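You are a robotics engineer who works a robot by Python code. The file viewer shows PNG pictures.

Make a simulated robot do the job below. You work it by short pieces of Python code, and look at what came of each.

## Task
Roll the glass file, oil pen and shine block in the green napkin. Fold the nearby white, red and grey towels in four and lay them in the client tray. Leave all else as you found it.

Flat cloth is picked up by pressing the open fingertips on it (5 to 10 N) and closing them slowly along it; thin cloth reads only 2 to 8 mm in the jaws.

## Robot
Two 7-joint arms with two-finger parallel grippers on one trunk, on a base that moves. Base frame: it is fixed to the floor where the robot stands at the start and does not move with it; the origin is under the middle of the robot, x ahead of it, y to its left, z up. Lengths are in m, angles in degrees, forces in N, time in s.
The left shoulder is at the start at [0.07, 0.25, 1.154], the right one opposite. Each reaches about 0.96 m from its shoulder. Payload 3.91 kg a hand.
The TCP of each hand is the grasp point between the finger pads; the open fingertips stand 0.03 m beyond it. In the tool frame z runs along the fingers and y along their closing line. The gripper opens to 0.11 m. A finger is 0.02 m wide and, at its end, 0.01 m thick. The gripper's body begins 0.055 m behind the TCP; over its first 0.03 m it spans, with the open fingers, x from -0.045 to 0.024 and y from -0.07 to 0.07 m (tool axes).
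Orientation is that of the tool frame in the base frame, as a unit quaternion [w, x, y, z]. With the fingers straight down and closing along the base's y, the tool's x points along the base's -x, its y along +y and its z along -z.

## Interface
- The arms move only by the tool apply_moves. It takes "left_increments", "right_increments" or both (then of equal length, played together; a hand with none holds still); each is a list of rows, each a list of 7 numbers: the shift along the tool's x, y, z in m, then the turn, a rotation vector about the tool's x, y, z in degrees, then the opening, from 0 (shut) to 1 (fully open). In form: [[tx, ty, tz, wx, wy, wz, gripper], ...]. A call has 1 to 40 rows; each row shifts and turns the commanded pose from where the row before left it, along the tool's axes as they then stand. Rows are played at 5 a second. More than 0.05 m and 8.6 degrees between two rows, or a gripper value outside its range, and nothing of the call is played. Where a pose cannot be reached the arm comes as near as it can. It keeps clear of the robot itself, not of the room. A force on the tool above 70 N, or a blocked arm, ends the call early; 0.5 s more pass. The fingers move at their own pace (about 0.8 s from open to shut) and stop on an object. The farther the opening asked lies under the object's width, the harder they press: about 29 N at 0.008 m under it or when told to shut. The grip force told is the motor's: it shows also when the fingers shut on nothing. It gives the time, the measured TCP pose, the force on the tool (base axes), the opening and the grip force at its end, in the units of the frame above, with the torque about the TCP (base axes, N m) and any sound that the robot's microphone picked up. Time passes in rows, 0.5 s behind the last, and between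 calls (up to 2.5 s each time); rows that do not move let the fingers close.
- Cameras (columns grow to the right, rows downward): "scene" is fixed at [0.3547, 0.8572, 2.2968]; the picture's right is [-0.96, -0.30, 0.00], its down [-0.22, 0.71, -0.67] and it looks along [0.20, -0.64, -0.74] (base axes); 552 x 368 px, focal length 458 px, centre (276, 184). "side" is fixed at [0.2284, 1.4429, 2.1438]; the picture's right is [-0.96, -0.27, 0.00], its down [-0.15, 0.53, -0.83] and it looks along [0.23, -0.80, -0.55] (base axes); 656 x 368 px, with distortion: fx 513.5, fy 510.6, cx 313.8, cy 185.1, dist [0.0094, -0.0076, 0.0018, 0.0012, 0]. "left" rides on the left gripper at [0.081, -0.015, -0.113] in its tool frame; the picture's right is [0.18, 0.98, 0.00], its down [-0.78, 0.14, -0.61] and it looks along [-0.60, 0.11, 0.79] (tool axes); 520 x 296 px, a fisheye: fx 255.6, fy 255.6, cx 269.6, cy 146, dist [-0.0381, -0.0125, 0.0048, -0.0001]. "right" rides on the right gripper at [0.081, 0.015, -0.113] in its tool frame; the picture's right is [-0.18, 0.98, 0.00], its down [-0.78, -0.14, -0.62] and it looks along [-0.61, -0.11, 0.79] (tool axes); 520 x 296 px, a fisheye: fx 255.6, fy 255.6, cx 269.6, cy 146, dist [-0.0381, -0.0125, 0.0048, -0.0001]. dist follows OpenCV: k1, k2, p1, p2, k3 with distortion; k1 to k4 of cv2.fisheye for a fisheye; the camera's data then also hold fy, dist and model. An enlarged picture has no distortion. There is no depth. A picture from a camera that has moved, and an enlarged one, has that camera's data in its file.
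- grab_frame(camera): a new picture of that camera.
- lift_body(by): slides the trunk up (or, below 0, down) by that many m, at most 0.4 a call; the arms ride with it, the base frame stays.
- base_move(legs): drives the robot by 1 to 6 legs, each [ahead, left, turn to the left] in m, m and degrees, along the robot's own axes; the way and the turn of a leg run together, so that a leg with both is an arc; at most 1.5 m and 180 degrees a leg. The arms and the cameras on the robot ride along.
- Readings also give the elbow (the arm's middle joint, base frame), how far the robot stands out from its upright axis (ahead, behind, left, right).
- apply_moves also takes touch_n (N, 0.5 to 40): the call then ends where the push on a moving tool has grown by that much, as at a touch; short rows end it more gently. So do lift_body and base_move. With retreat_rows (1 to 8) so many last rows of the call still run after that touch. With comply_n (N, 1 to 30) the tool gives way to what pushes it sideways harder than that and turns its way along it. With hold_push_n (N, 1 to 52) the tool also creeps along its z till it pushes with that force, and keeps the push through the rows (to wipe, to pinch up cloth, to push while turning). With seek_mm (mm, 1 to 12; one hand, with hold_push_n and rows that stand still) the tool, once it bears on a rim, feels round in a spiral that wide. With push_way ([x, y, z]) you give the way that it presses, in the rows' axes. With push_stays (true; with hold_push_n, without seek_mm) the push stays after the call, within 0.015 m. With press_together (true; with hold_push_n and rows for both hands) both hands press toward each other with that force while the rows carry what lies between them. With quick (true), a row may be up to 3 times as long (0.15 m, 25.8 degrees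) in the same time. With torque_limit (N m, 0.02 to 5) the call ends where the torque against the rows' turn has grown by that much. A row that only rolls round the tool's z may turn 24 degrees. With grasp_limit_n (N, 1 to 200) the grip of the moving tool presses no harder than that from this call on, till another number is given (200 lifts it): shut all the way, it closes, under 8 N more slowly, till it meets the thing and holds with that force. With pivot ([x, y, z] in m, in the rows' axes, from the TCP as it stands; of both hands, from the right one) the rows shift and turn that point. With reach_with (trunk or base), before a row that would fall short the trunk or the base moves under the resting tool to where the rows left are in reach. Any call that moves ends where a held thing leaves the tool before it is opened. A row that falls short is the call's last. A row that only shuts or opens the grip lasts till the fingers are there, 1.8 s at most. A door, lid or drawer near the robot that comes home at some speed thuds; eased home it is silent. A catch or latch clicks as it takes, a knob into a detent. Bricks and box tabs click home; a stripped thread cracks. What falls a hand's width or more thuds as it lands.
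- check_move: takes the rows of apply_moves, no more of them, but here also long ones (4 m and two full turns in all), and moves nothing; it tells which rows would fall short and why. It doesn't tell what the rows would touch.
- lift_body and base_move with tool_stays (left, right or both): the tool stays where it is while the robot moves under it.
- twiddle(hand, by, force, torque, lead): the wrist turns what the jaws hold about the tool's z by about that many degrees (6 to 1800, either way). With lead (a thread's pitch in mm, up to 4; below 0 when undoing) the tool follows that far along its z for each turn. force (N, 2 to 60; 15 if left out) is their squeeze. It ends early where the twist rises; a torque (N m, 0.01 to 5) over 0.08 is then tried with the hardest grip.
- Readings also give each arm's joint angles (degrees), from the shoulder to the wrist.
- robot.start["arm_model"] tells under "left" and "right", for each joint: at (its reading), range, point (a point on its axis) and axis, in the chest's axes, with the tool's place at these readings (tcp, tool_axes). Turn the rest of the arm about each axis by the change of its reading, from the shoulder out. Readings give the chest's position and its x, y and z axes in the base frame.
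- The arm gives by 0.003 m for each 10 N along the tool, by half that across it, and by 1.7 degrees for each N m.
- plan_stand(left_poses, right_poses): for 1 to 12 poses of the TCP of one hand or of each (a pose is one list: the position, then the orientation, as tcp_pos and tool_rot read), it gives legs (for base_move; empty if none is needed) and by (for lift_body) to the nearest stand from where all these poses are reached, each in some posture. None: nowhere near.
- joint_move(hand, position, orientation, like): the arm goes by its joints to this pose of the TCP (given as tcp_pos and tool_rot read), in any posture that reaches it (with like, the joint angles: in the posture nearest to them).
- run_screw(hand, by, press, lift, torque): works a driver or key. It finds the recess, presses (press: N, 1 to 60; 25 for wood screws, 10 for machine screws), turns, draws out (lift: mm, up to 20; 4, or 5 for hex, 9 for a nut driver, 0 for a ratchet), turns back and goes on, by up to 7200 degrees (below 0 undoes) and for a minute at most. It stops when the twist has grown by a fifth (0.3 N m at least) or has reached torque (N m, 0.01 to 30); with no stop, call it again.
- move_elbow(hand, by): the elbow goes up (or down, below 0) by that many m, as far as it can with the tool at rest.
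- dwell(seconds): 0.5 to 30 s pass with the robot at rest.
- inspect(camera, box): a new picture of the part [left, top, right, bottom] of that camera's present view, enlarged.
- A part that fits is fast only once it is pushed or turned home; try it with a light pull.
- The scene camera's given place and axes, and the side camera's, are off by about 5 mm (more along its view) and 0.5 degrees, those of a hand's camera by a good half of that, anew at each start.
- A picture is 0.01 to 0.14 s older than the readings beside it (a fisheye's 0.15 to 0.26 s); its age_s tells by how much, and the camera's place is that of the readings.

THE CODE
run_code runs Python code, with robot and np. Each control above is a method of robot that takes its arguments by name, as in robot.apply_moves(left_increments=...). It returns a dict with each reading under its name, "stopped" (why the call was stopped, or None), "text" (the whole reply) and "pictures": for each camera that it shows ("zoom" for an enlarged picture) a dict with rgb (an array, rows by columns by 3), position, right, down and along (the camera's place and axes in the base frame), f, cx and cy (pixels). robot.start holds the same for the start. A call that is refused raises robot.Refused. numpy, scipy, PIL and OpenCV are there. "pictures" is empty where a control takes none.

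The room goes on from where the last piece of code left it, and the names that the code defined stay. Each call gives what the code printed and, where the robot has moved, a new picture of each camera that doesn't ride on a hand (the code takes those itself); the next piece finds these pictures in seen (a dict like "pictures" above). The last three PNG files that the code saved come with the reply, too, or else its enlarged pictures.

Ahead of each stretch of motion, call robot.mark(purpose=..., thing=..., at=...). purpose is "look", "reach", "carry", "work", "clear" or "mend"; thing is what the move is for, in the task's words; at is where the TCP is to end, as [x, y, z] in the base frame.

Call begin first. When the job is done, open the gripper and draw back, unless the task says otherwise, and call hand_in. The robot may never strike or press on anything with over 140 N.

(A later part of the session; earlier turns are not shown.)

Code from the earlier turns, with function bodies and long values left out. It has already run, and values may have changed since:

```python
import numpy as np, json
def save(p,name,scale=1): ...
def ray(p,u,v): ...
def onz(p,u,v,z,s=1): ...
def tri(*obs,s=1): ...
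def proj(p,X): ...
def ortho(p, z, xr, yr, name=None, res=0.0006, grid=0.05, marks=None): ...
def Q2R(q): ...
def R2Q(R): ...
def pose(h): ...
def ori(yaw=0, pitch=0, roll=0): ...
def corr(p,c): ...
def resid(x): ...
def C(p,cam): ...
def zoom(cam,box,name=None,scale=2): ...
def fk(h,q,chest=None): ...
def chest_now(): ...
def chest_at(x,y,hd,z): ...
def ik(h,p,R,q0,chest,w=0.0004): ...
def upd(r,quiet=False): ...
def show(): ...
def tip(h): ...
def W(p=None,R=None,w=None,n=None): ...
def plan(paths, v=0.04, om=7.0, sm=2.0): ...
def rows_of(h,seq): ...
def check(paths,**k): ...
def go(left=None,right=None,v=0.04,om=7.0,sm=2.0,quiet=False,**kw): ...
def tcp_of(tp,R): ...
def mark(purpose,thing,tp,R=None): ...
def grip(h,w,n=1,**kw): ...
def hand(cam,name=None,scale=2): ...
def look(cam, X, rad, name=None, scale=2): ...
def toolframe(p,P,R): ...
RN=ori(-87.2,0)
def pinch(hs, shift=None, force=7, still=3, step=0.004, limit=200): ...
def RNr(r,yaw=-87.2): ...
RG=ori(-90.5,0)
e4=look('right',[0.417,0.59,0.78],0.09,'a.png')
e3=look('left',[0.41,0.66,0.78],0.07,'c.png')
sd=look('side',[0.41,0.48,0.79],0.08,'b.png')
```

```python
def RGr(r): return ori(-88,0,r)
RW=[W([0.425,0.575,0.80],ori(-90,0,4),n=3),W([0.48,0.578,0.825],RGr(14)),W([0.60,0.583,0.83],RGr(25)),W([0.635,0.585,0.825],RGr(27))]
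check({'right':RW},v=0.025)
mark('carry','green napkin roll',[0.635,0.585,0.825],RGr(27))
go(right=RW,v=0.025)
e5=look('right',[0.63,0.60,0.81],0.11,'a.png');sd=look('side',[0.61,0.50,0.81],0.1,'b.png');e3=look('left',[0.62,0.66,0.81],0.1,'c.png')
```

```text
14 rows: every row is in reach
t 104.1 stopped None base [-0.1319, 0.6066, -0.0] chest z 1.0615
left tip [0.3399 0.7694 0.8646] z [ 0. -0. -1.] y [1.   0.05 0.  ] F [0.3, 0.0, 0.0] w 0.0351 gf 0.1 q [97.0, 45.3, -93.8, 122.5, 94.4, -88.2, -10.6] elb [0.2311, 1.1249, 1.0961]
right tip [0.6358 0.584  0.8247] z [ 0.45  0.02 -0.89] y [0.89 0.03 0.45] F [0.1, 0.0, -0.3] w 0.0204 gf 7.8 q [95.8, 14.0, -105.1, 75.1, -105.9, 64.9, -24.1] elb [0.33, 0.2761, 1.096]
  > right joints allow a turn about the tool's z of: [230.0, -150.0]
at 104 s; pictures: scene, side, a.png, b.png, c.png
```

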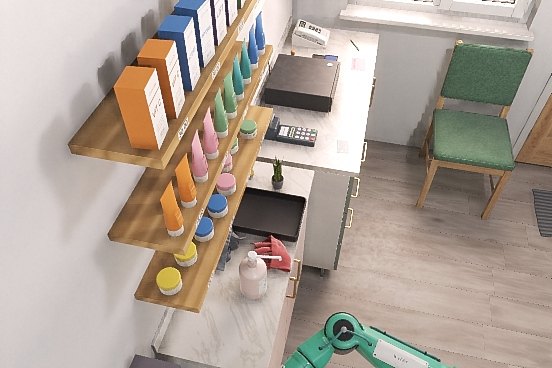

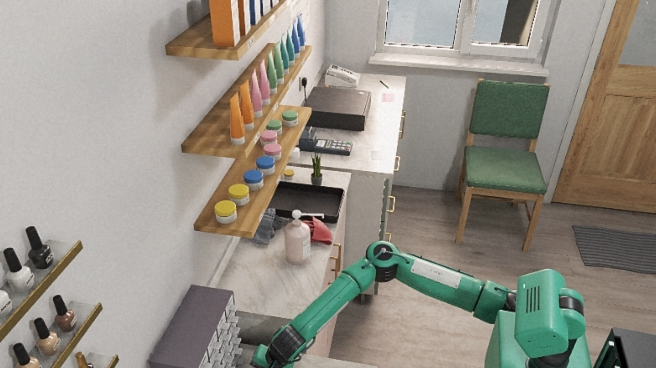

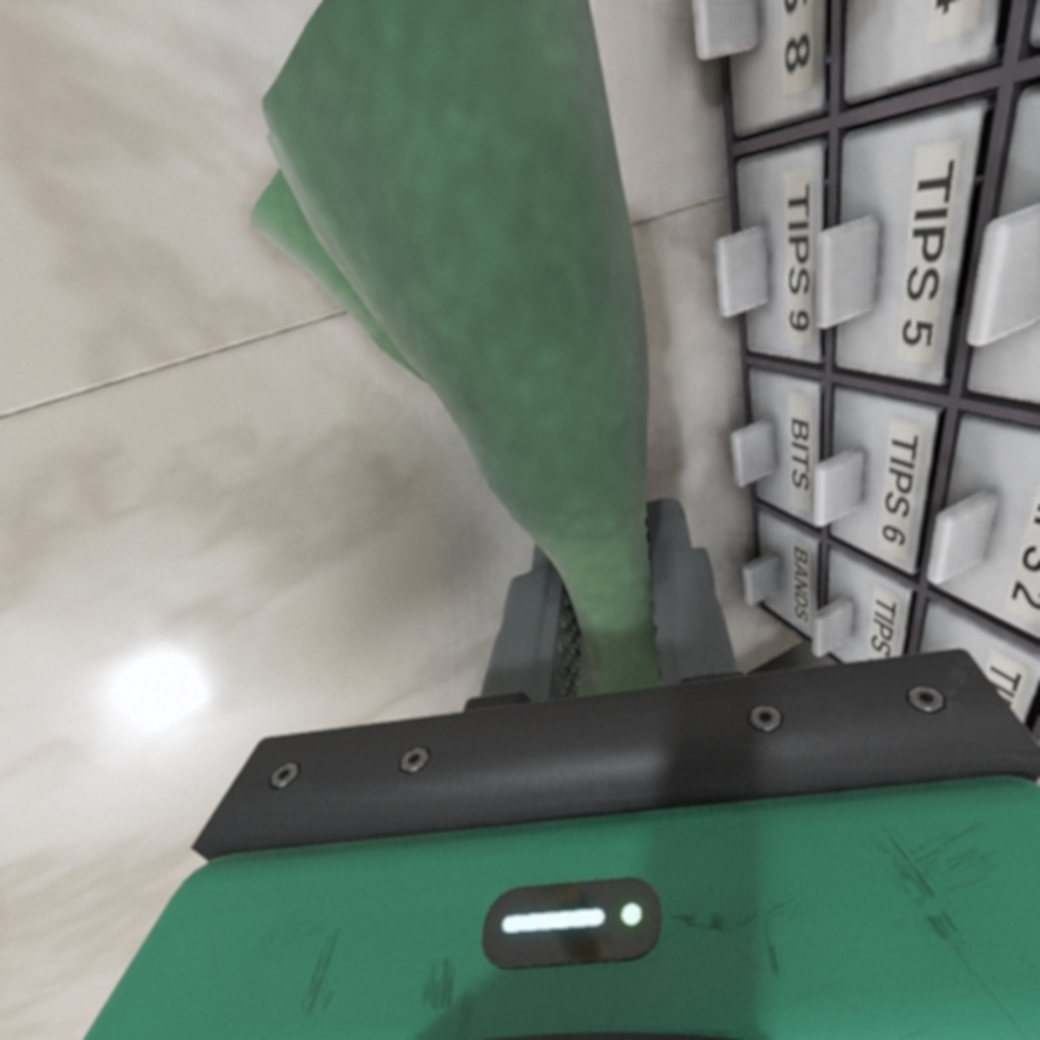

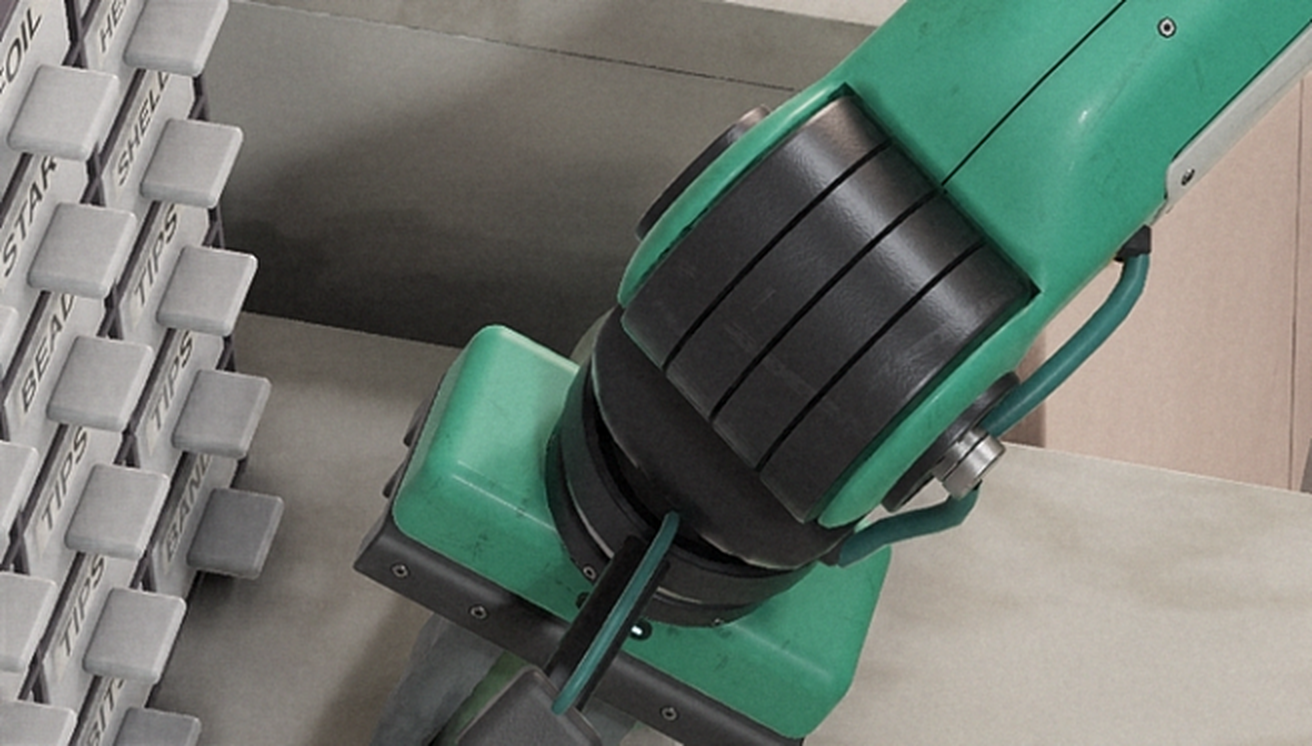

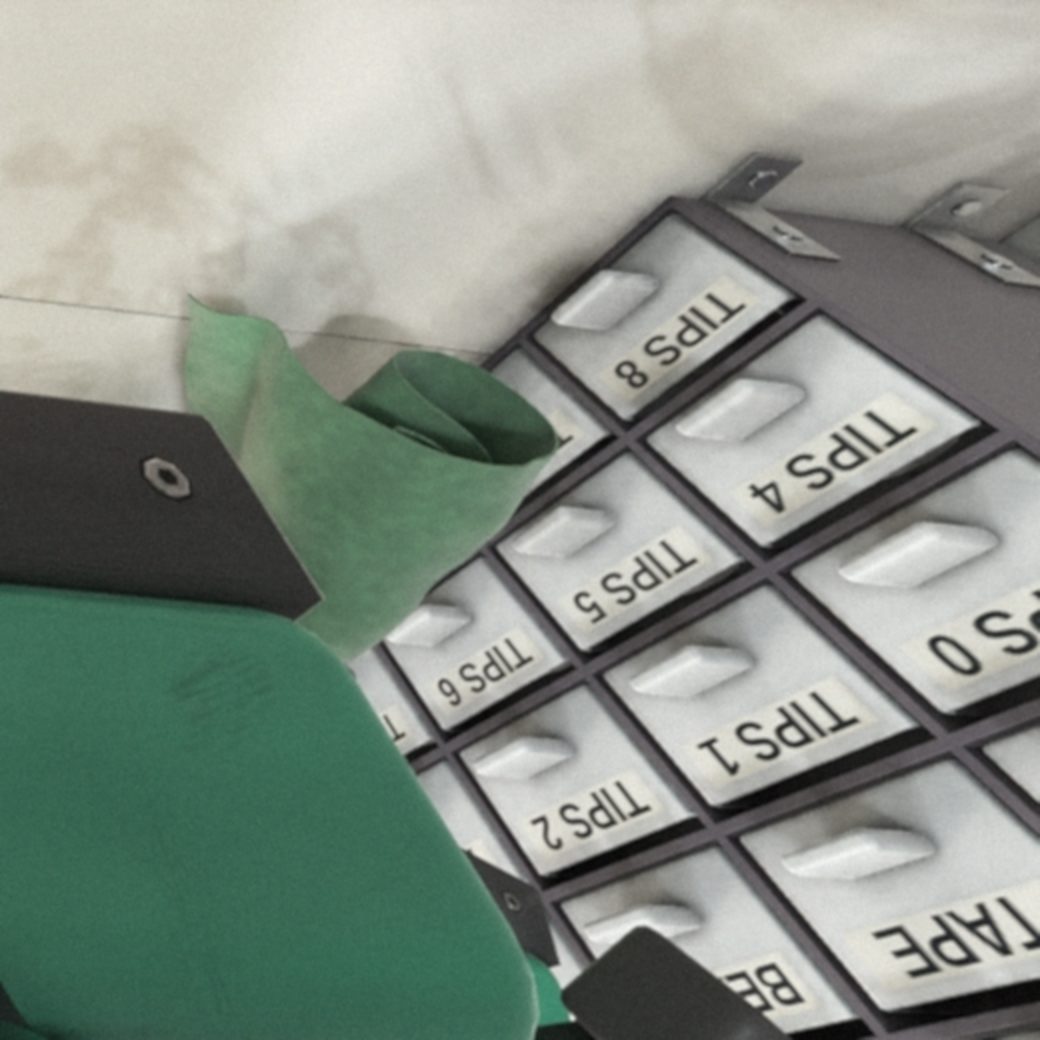

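```python
print('tail corner',tri((e5,251,215),(e3,189,294),s=2),'kink',tri((e5,263,100),(e3,272,324),s=2),tri((e5,263,100),(e3,345,403),s=2))
print('chest left corner',onz(e3,670,197,0.764,s=2))
e6=zoom('right',[170,0,350,130],'a.png')
```

```text
tail corner (array([0.5748, 0.6743, 0.7729]), [0.0001, 0.0001]) kink (array([0.5853, 0.6881, 0.7975]), [0.0022, 0.0022]) (array([0.5864, 0.6857, 0.8297]), [0.0015, 0.0015])
chest left corner [0.7169 0.745  0.764 ]
at 104 s; pictures: a.png
```

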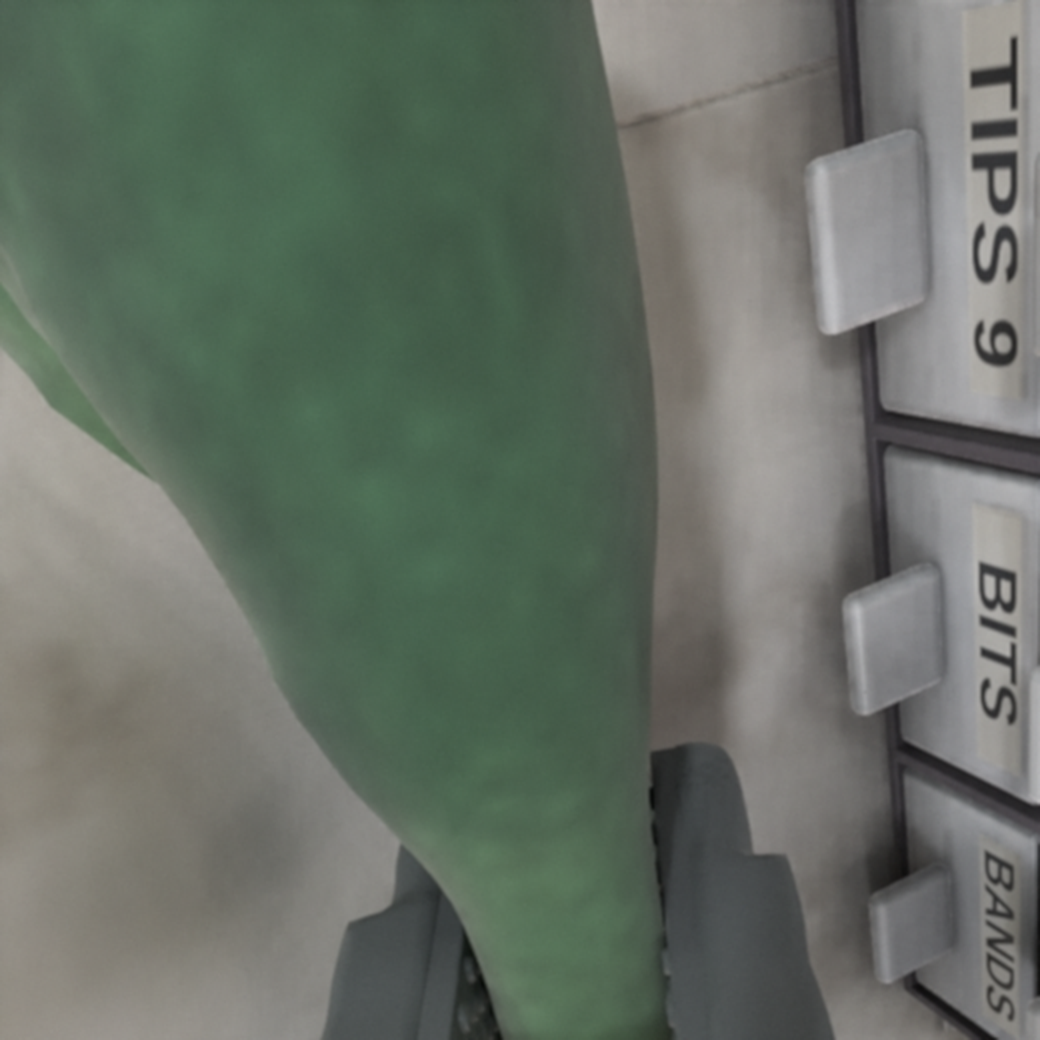

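```python
RW=[W([0.650,0.585,0.815],RGr(30),n=2),W([0.640,0.585,0.808],RGr(30),n=2),W([0.605,0.584,0.80],RGr(27)),W([0.578,0.583,0.789],RGr(20))]
mark('work','green napkin roll',[0.57,0.583,0.77],RGr(0))
go(right=RW,v=0.012)
e5=look('right',[0.57,0.61,0.79],0.11,'a.png');e3=look('left',[0.56,0.66,0.78],0.08,'c.png');sd=look('side',[0.57,0.48,0.79],0.08,'b.png');
```

```text
t 107.2 stopped None base [-0.1319, 0.6066, -0.0] chest z 1.0615
left tip [0.34   0.7694 0.8645] z [ 0. -0. -1.] y [1.   0.05 0.  ] F [0.2, -0.1, 0.2] w 0.0351 gf 0.1 q [97.0, 45.3, -93.9, 122.4, 94.4, -88.2, -10.6] elb [0.2311, 1.1249, 1.0961]
right tip [0.5776 0.5832 0.7882] z [ 0.34  0.01 -0.94] y [0.94 0.03 0.34] F [0.2, 0.1, -0.3] w 0.0204 gf 7.1 q [94.0, 16.2, -105.4, 82.4, -103.5, 67.9, -21.2] elb [0.328, 0.261, 1.0831]
  > right joints allow a turn about the tool's z of: [200.0, -150.0]
at 107 s; pictures: scene, side, a.png, c.png, b.png
```

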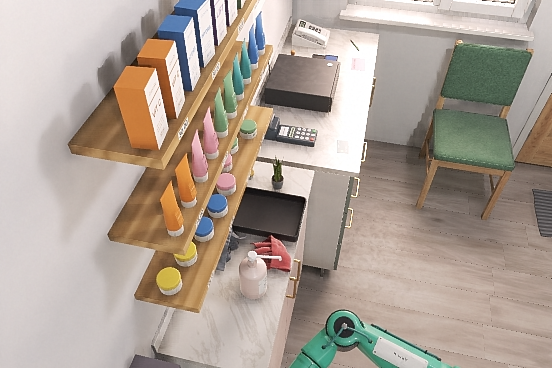

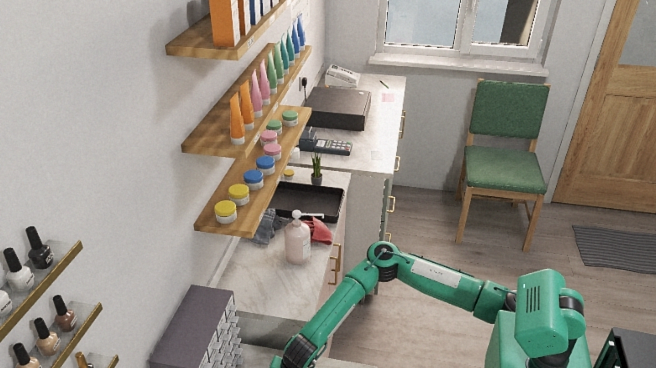

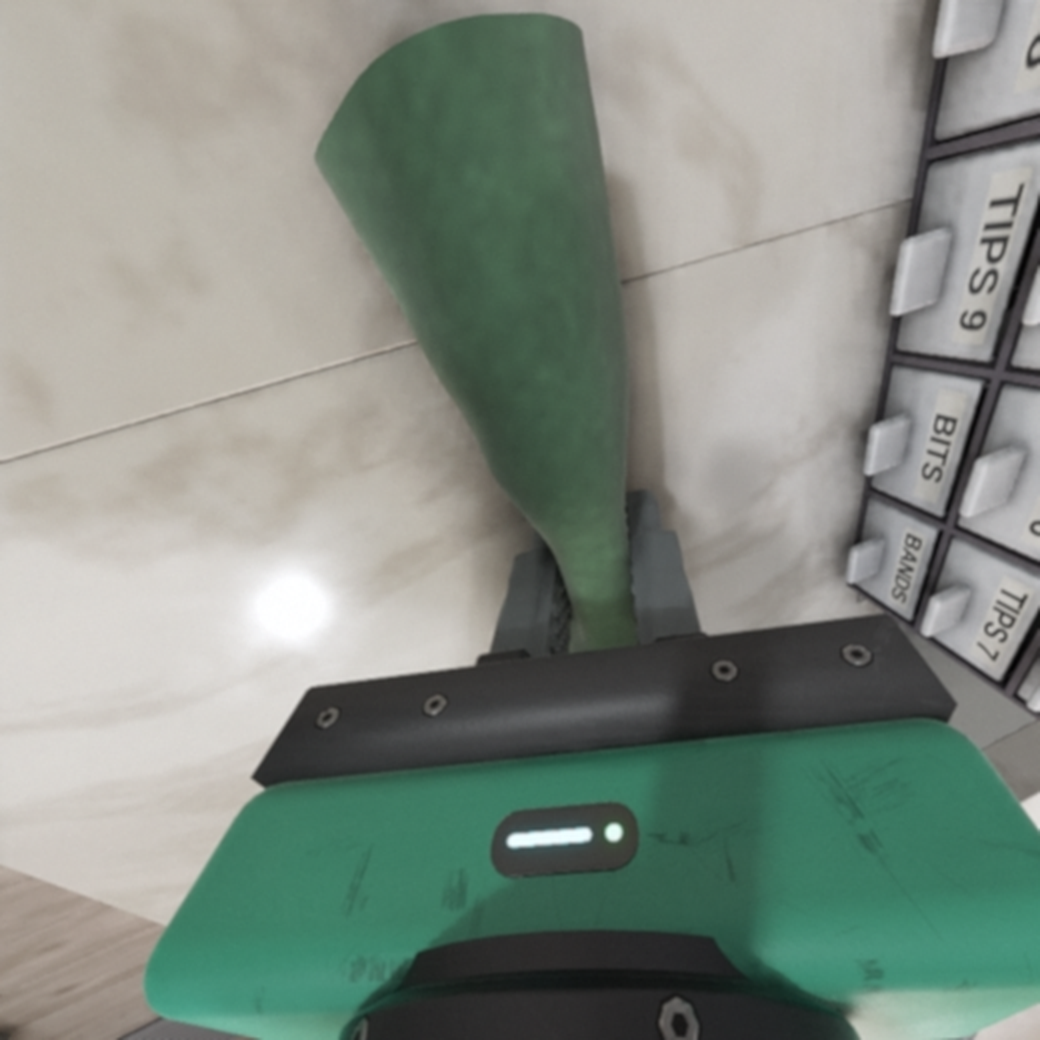

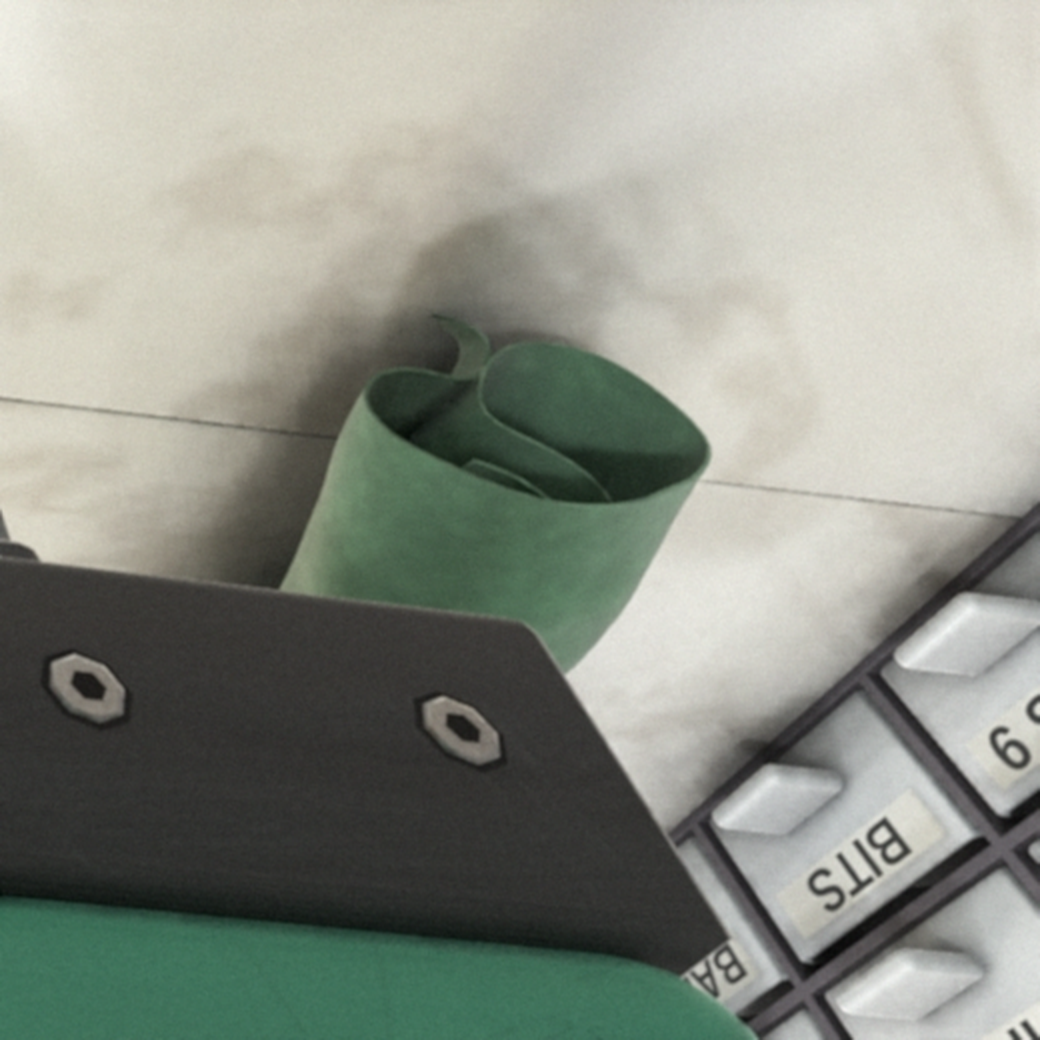

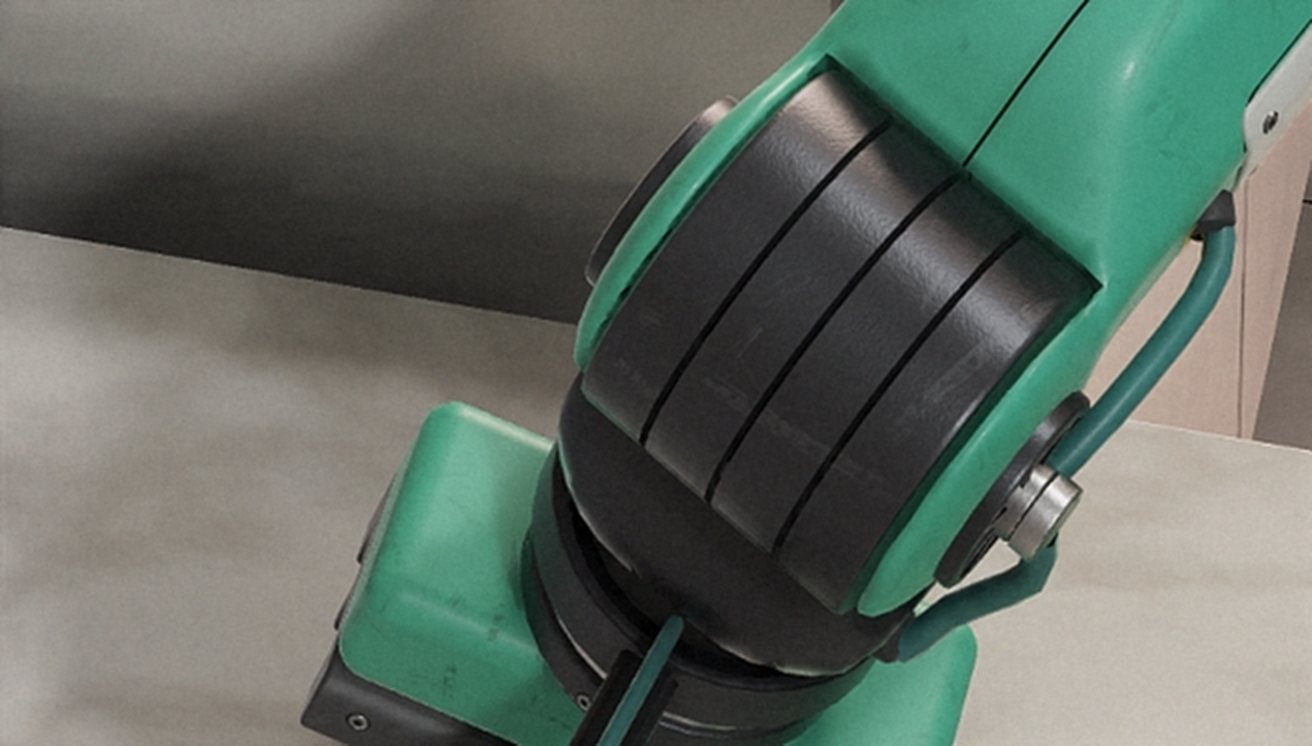

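```python
RW=[]
for a in (15,30,45,60,75,90):
    t=np.radians(a);RW.append(W([0.578-0.098*np.sin(t),0.583-0.095*(1-np.cos(t)),0.787-0.004*a/90],ori(-88+a,0,20-6*a/90)))
RW.append(W([0.481,0.47,0.779],ori(2,0,8)))
check({'right':RW},v=0.015,om=5)
mark('work','green napkin roll',[0.481,0.47,0.779],ori(2,0,8))
go(right=RW,v=0.015,om=5)
e5=look('right',[0.43,0.47,0.78],0.11,'a.png');sd=look('side',[0.48,0.46,0.79],0.11,'b.png');e3=hand('left','c.png')
```

```text
22 rows: every row is in reach
t 112.0 stopped None base [-0.1319, 0.6066, -0.0] chest z 1.0617
left tip [0.3402 0.7688 0.8642] z [ 0. -0. -1.] y [ 1.    0.04 -0.  ] F [0.4, -0.2, 0.3] w 0.0351 gf 0.0 q [96.7, 45.3, -93.6, 122.4, 94.3, -88.3, -10.6] elb [0.231, 1.1249, 1.0949]
right tip [0.481  0.4695 0.7792] z [-0.01  0.14 -0.99] y [-0.03  0.99  0.14] F [0.2, -0.1, -0.3] w 0.0204 gf 7.2 q [94.0, 35.2, -104.8, 95.2, -83.5, 70.7, -123.6] elb [0.277, 0.1391, 1.081]
  > right joints allow a turn about the tool's z of: [300.0, -40.0]
at 112 s; pictures: scene, side, a.png, b.png, c.png
```

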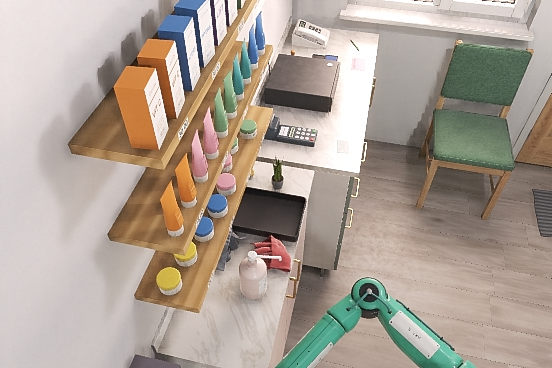

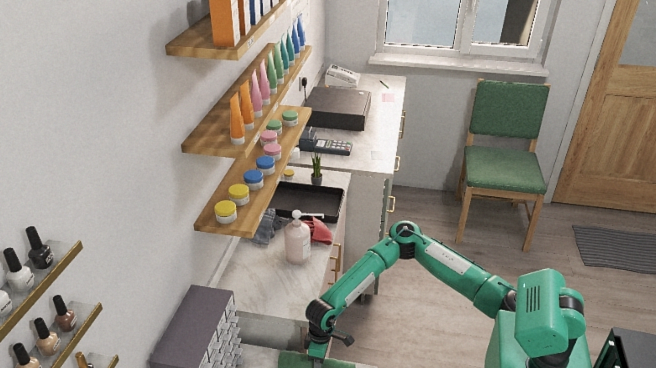

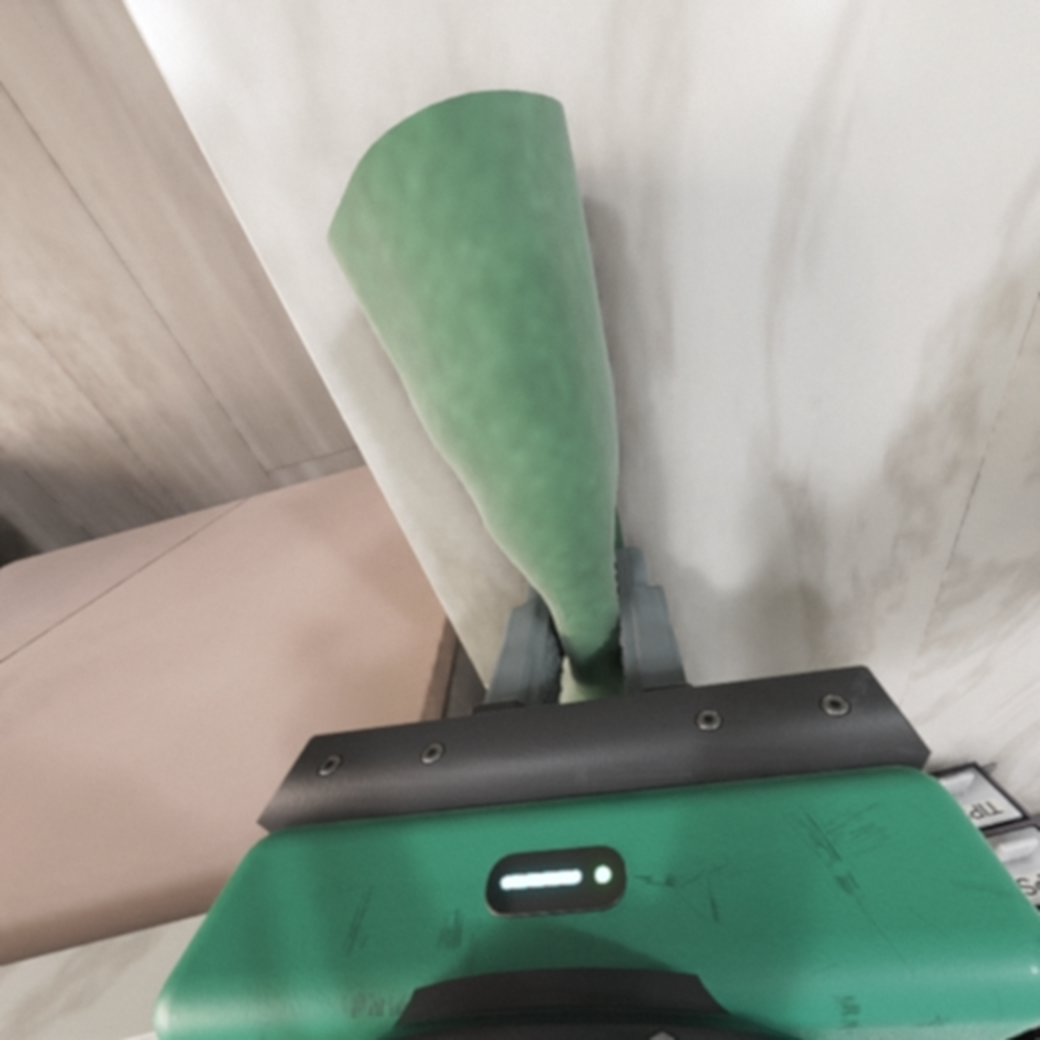

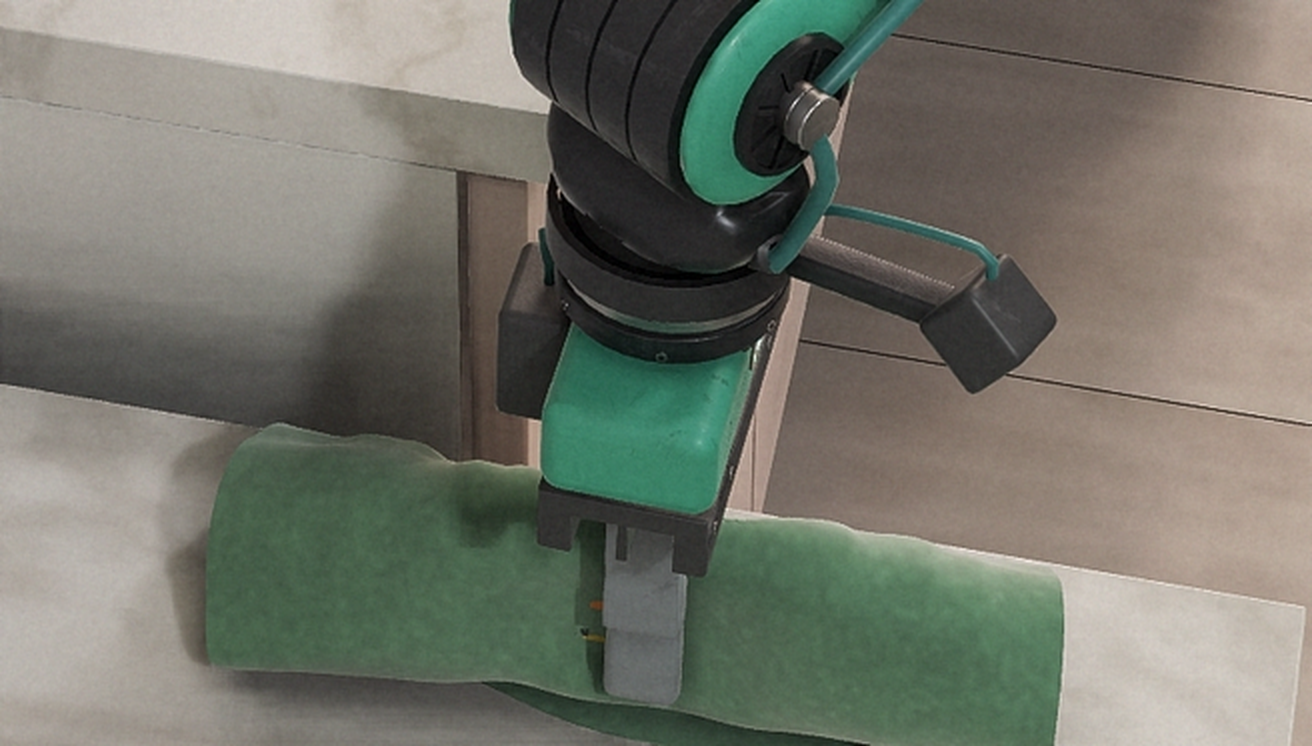

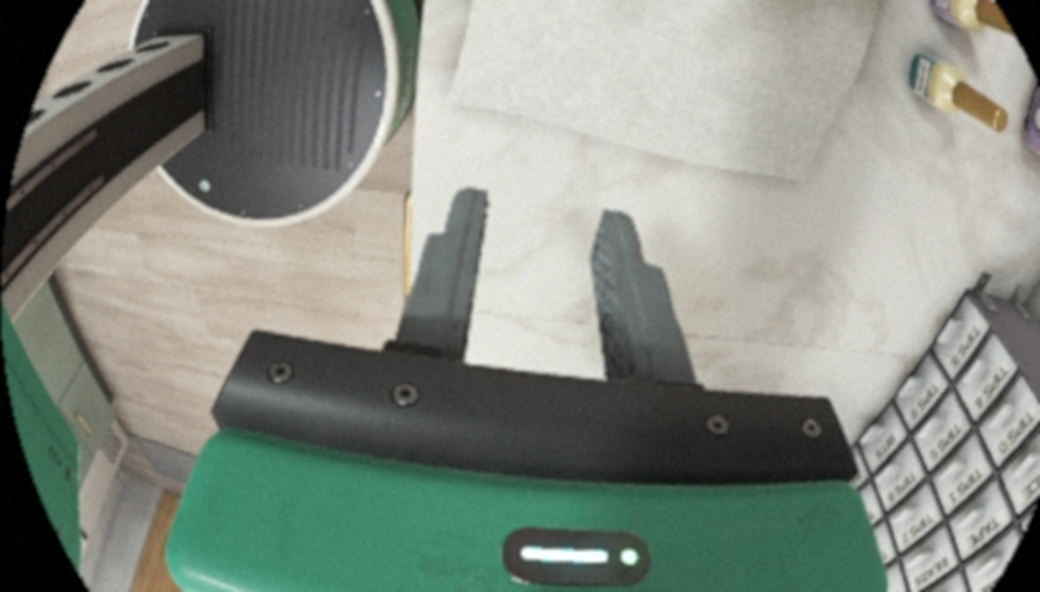

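```python
def RZ(r): return ori(2,0,r)
mark('carry','green napkin roll',[0.481,0.467,0.77],RZ(-14))
go(right=[W([0.481,0.466,0.772],RZ(0),n=2),W([0.481,0.467,0.7705],RZ(-16),n=3)],v=0.01,quiet=True)
mark('clear','green napkin roll',[0.47,0.50,0.86],RZ(0))
go(right=[W([0.481,0.467,0.7705],w=0.022,n=1),W([0.4805,0.483,0.775],RZ(-16),0.052,n=5),W([0.480,0.492,0.777],RZ(-12),0.09,n=4),W([0.480,0.492,0.80],RZ(-6),0.10,n=2),W([0.46,0.50,0.86],RZ(0))],v=0.025,sm=1.5)
e5=look('right',[0.47,0.48,0.78],0.14,'a.png');sd=look('side',[0.48,0.46,0.79],0.11,'b.png')
```

```text
t 117.8 stopped None base [-0.1319, 0.6066, -0.0] chest z 1.0611
left tip [0.3404 0.7693 0.8647] z [ 0. -0. -1.] y [1.   0.05 0.  ] F [0.1, -0.1, 0.3] w 0.0351 gf 0.1 q [96.8, 45.3, -93.6, 122.4, 94.4, -88.4, -10.7] elb [0.2311, 1.1251, 1.0952]
right tip [0.4597 0.4991 0.8591] z [-0. -0. -1.] y [-0.04  1.   -0.  ] F [0.5, -0.1, -0.2] w 0.1006 gf 0.1 q [102.2, 29.8, -103.3, 97.8, -80.6, 81.6, -116.2] elb [0.2892, 0.172, 1.1332]
  > right joints allow a turn about the tool's z of: [300.0, -50.0]
at 118 s; pictures: scene, side, a.png, b.png
```

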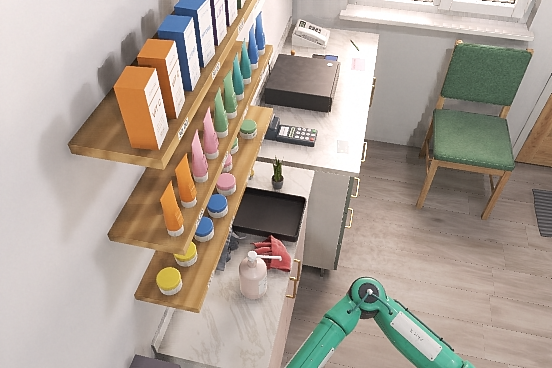

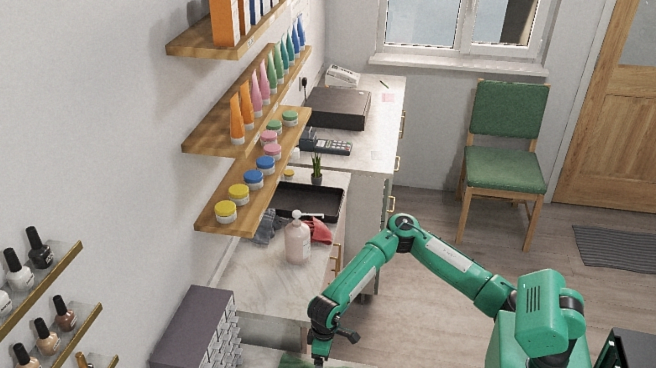

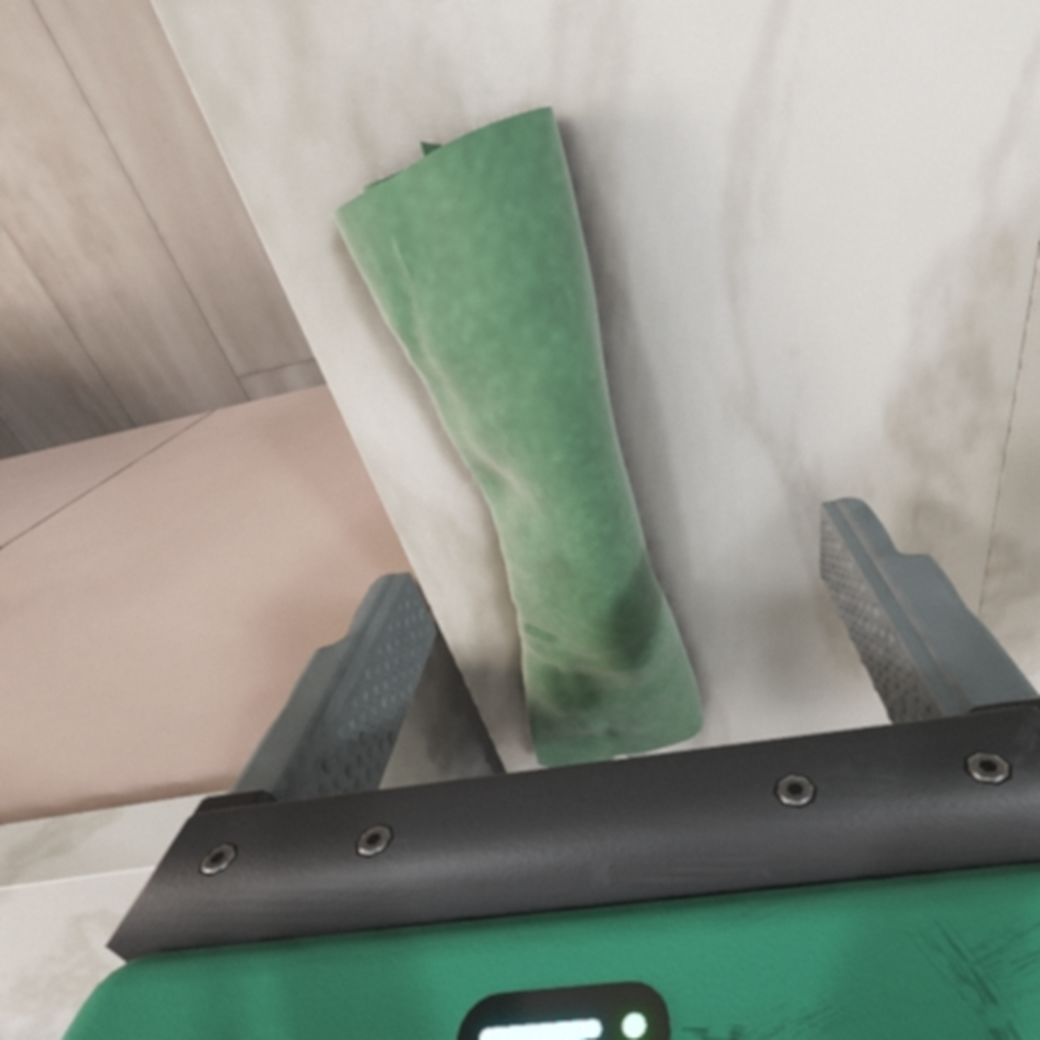

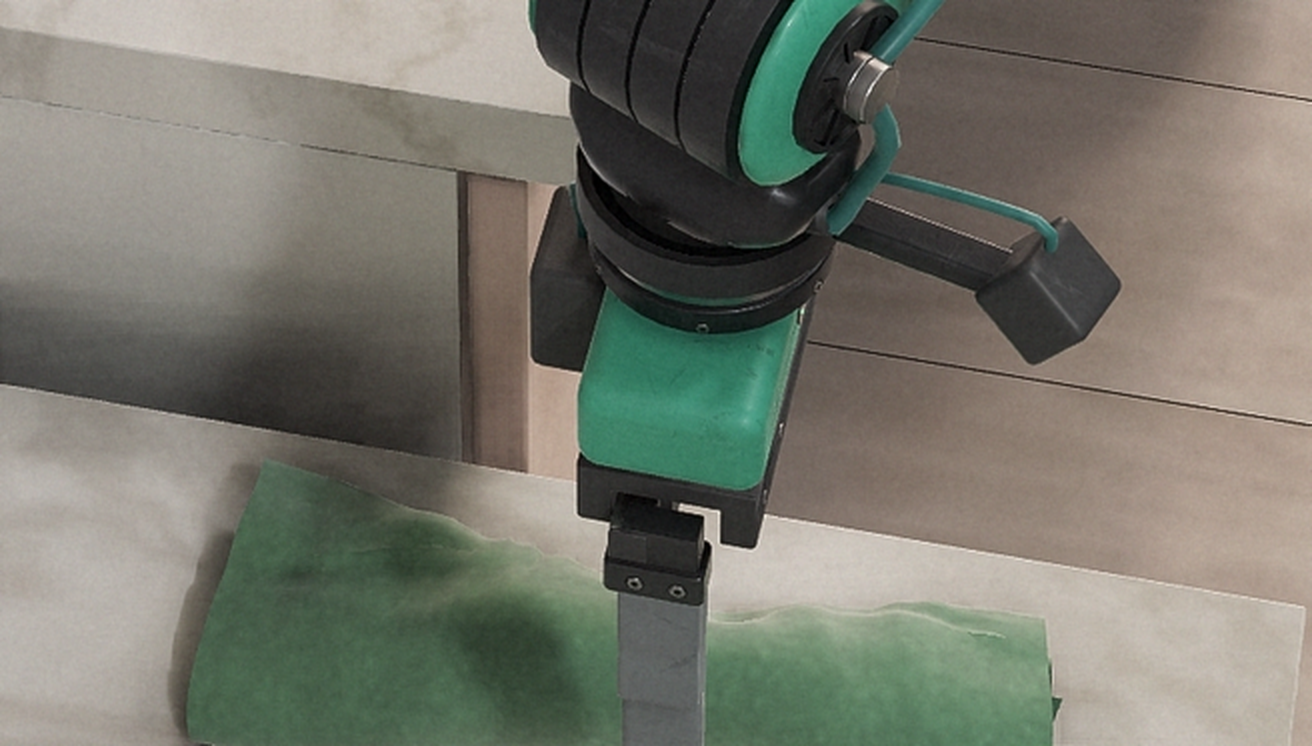

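```python
a1=look('right',[0.57,0.46,0.775],0.06,'a.png');a2=look('side',[0.57,0.46,0.775],0.055,'b.png')
ortho(e5,0.775,(0.3,0.66),(0.36,0.60),'c.png',res=0.0004);
```

```text
at 118 s; pictures: a.png, b.png, c.png
```

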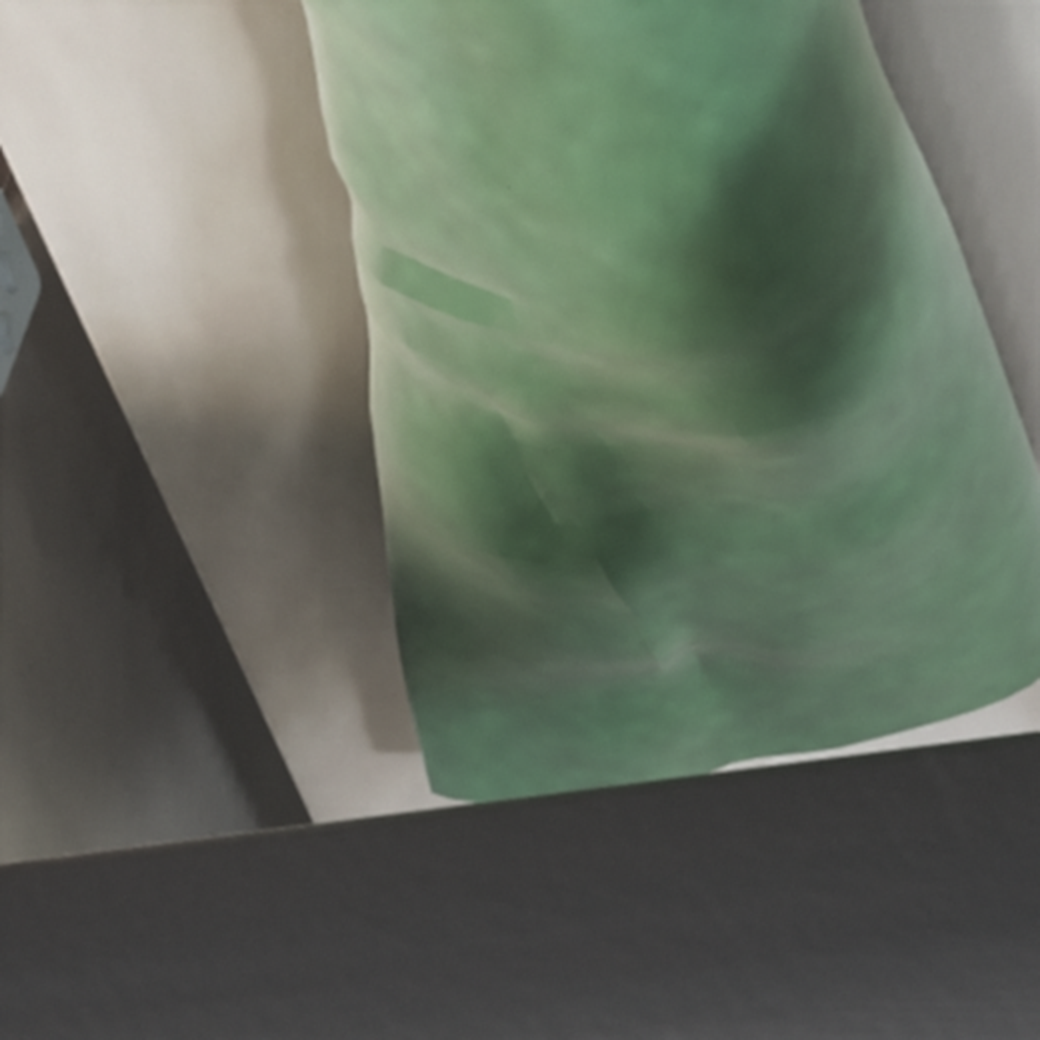

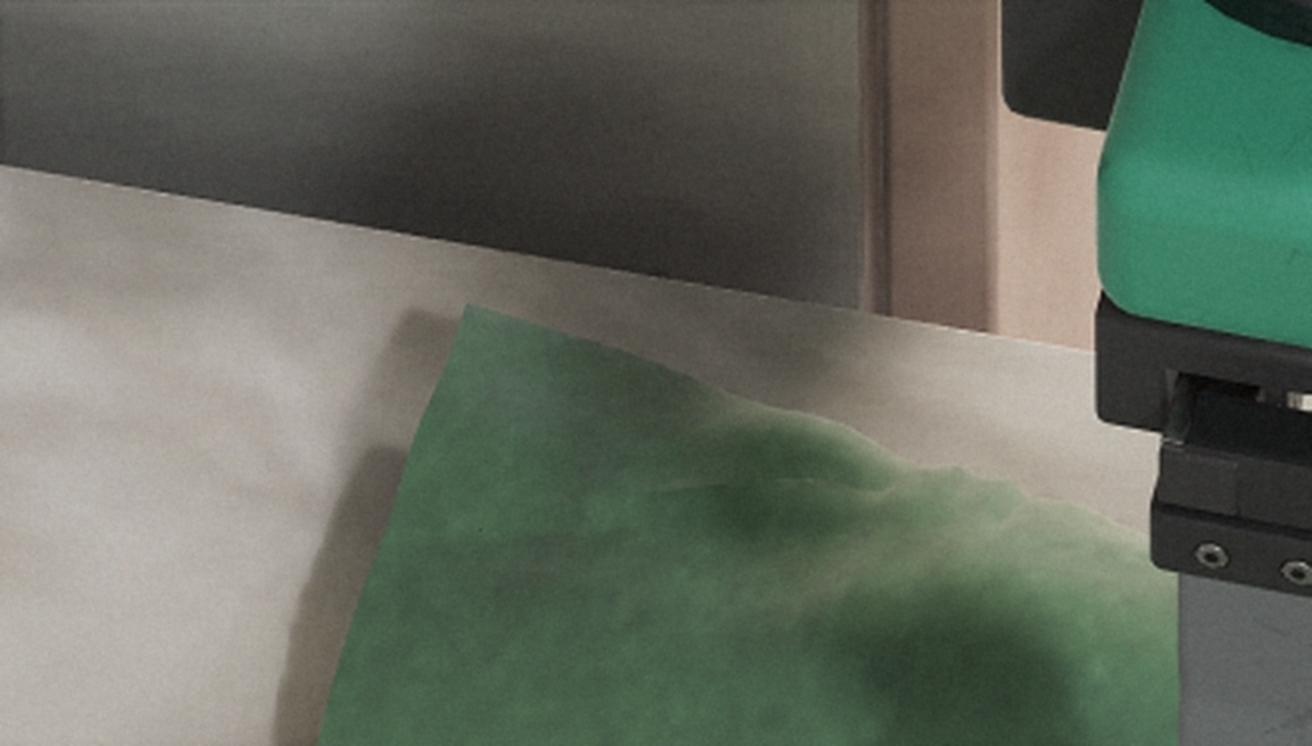

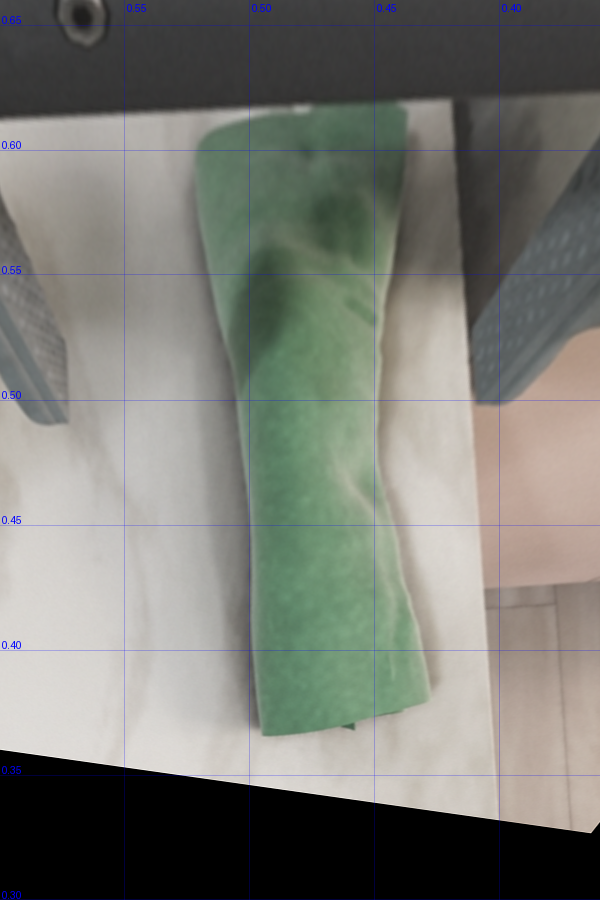

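```python
print('corner',tri((a1,432,793),(a2,467,304),s=2))
print('far +y',onz(e5,702,725,0.778,s=2),onz(sd,188,720,0.778,s=2))
w1=look('left',[0.39,0.86,0.765],0.17,'a.png')
ortho(w1,0.767,(0.25,0.62),(0.72,1.05),'b.png',res=0.0004);
```

```text
corner (array([0.6055, 0.4414, 0.7836]), [0.0018, 0.0018])
far +y [0.5969 0.5213 0.778 ] [0.5988 0.5283 0.778 ]
at 118 s; pictures: a.png, b.png
```

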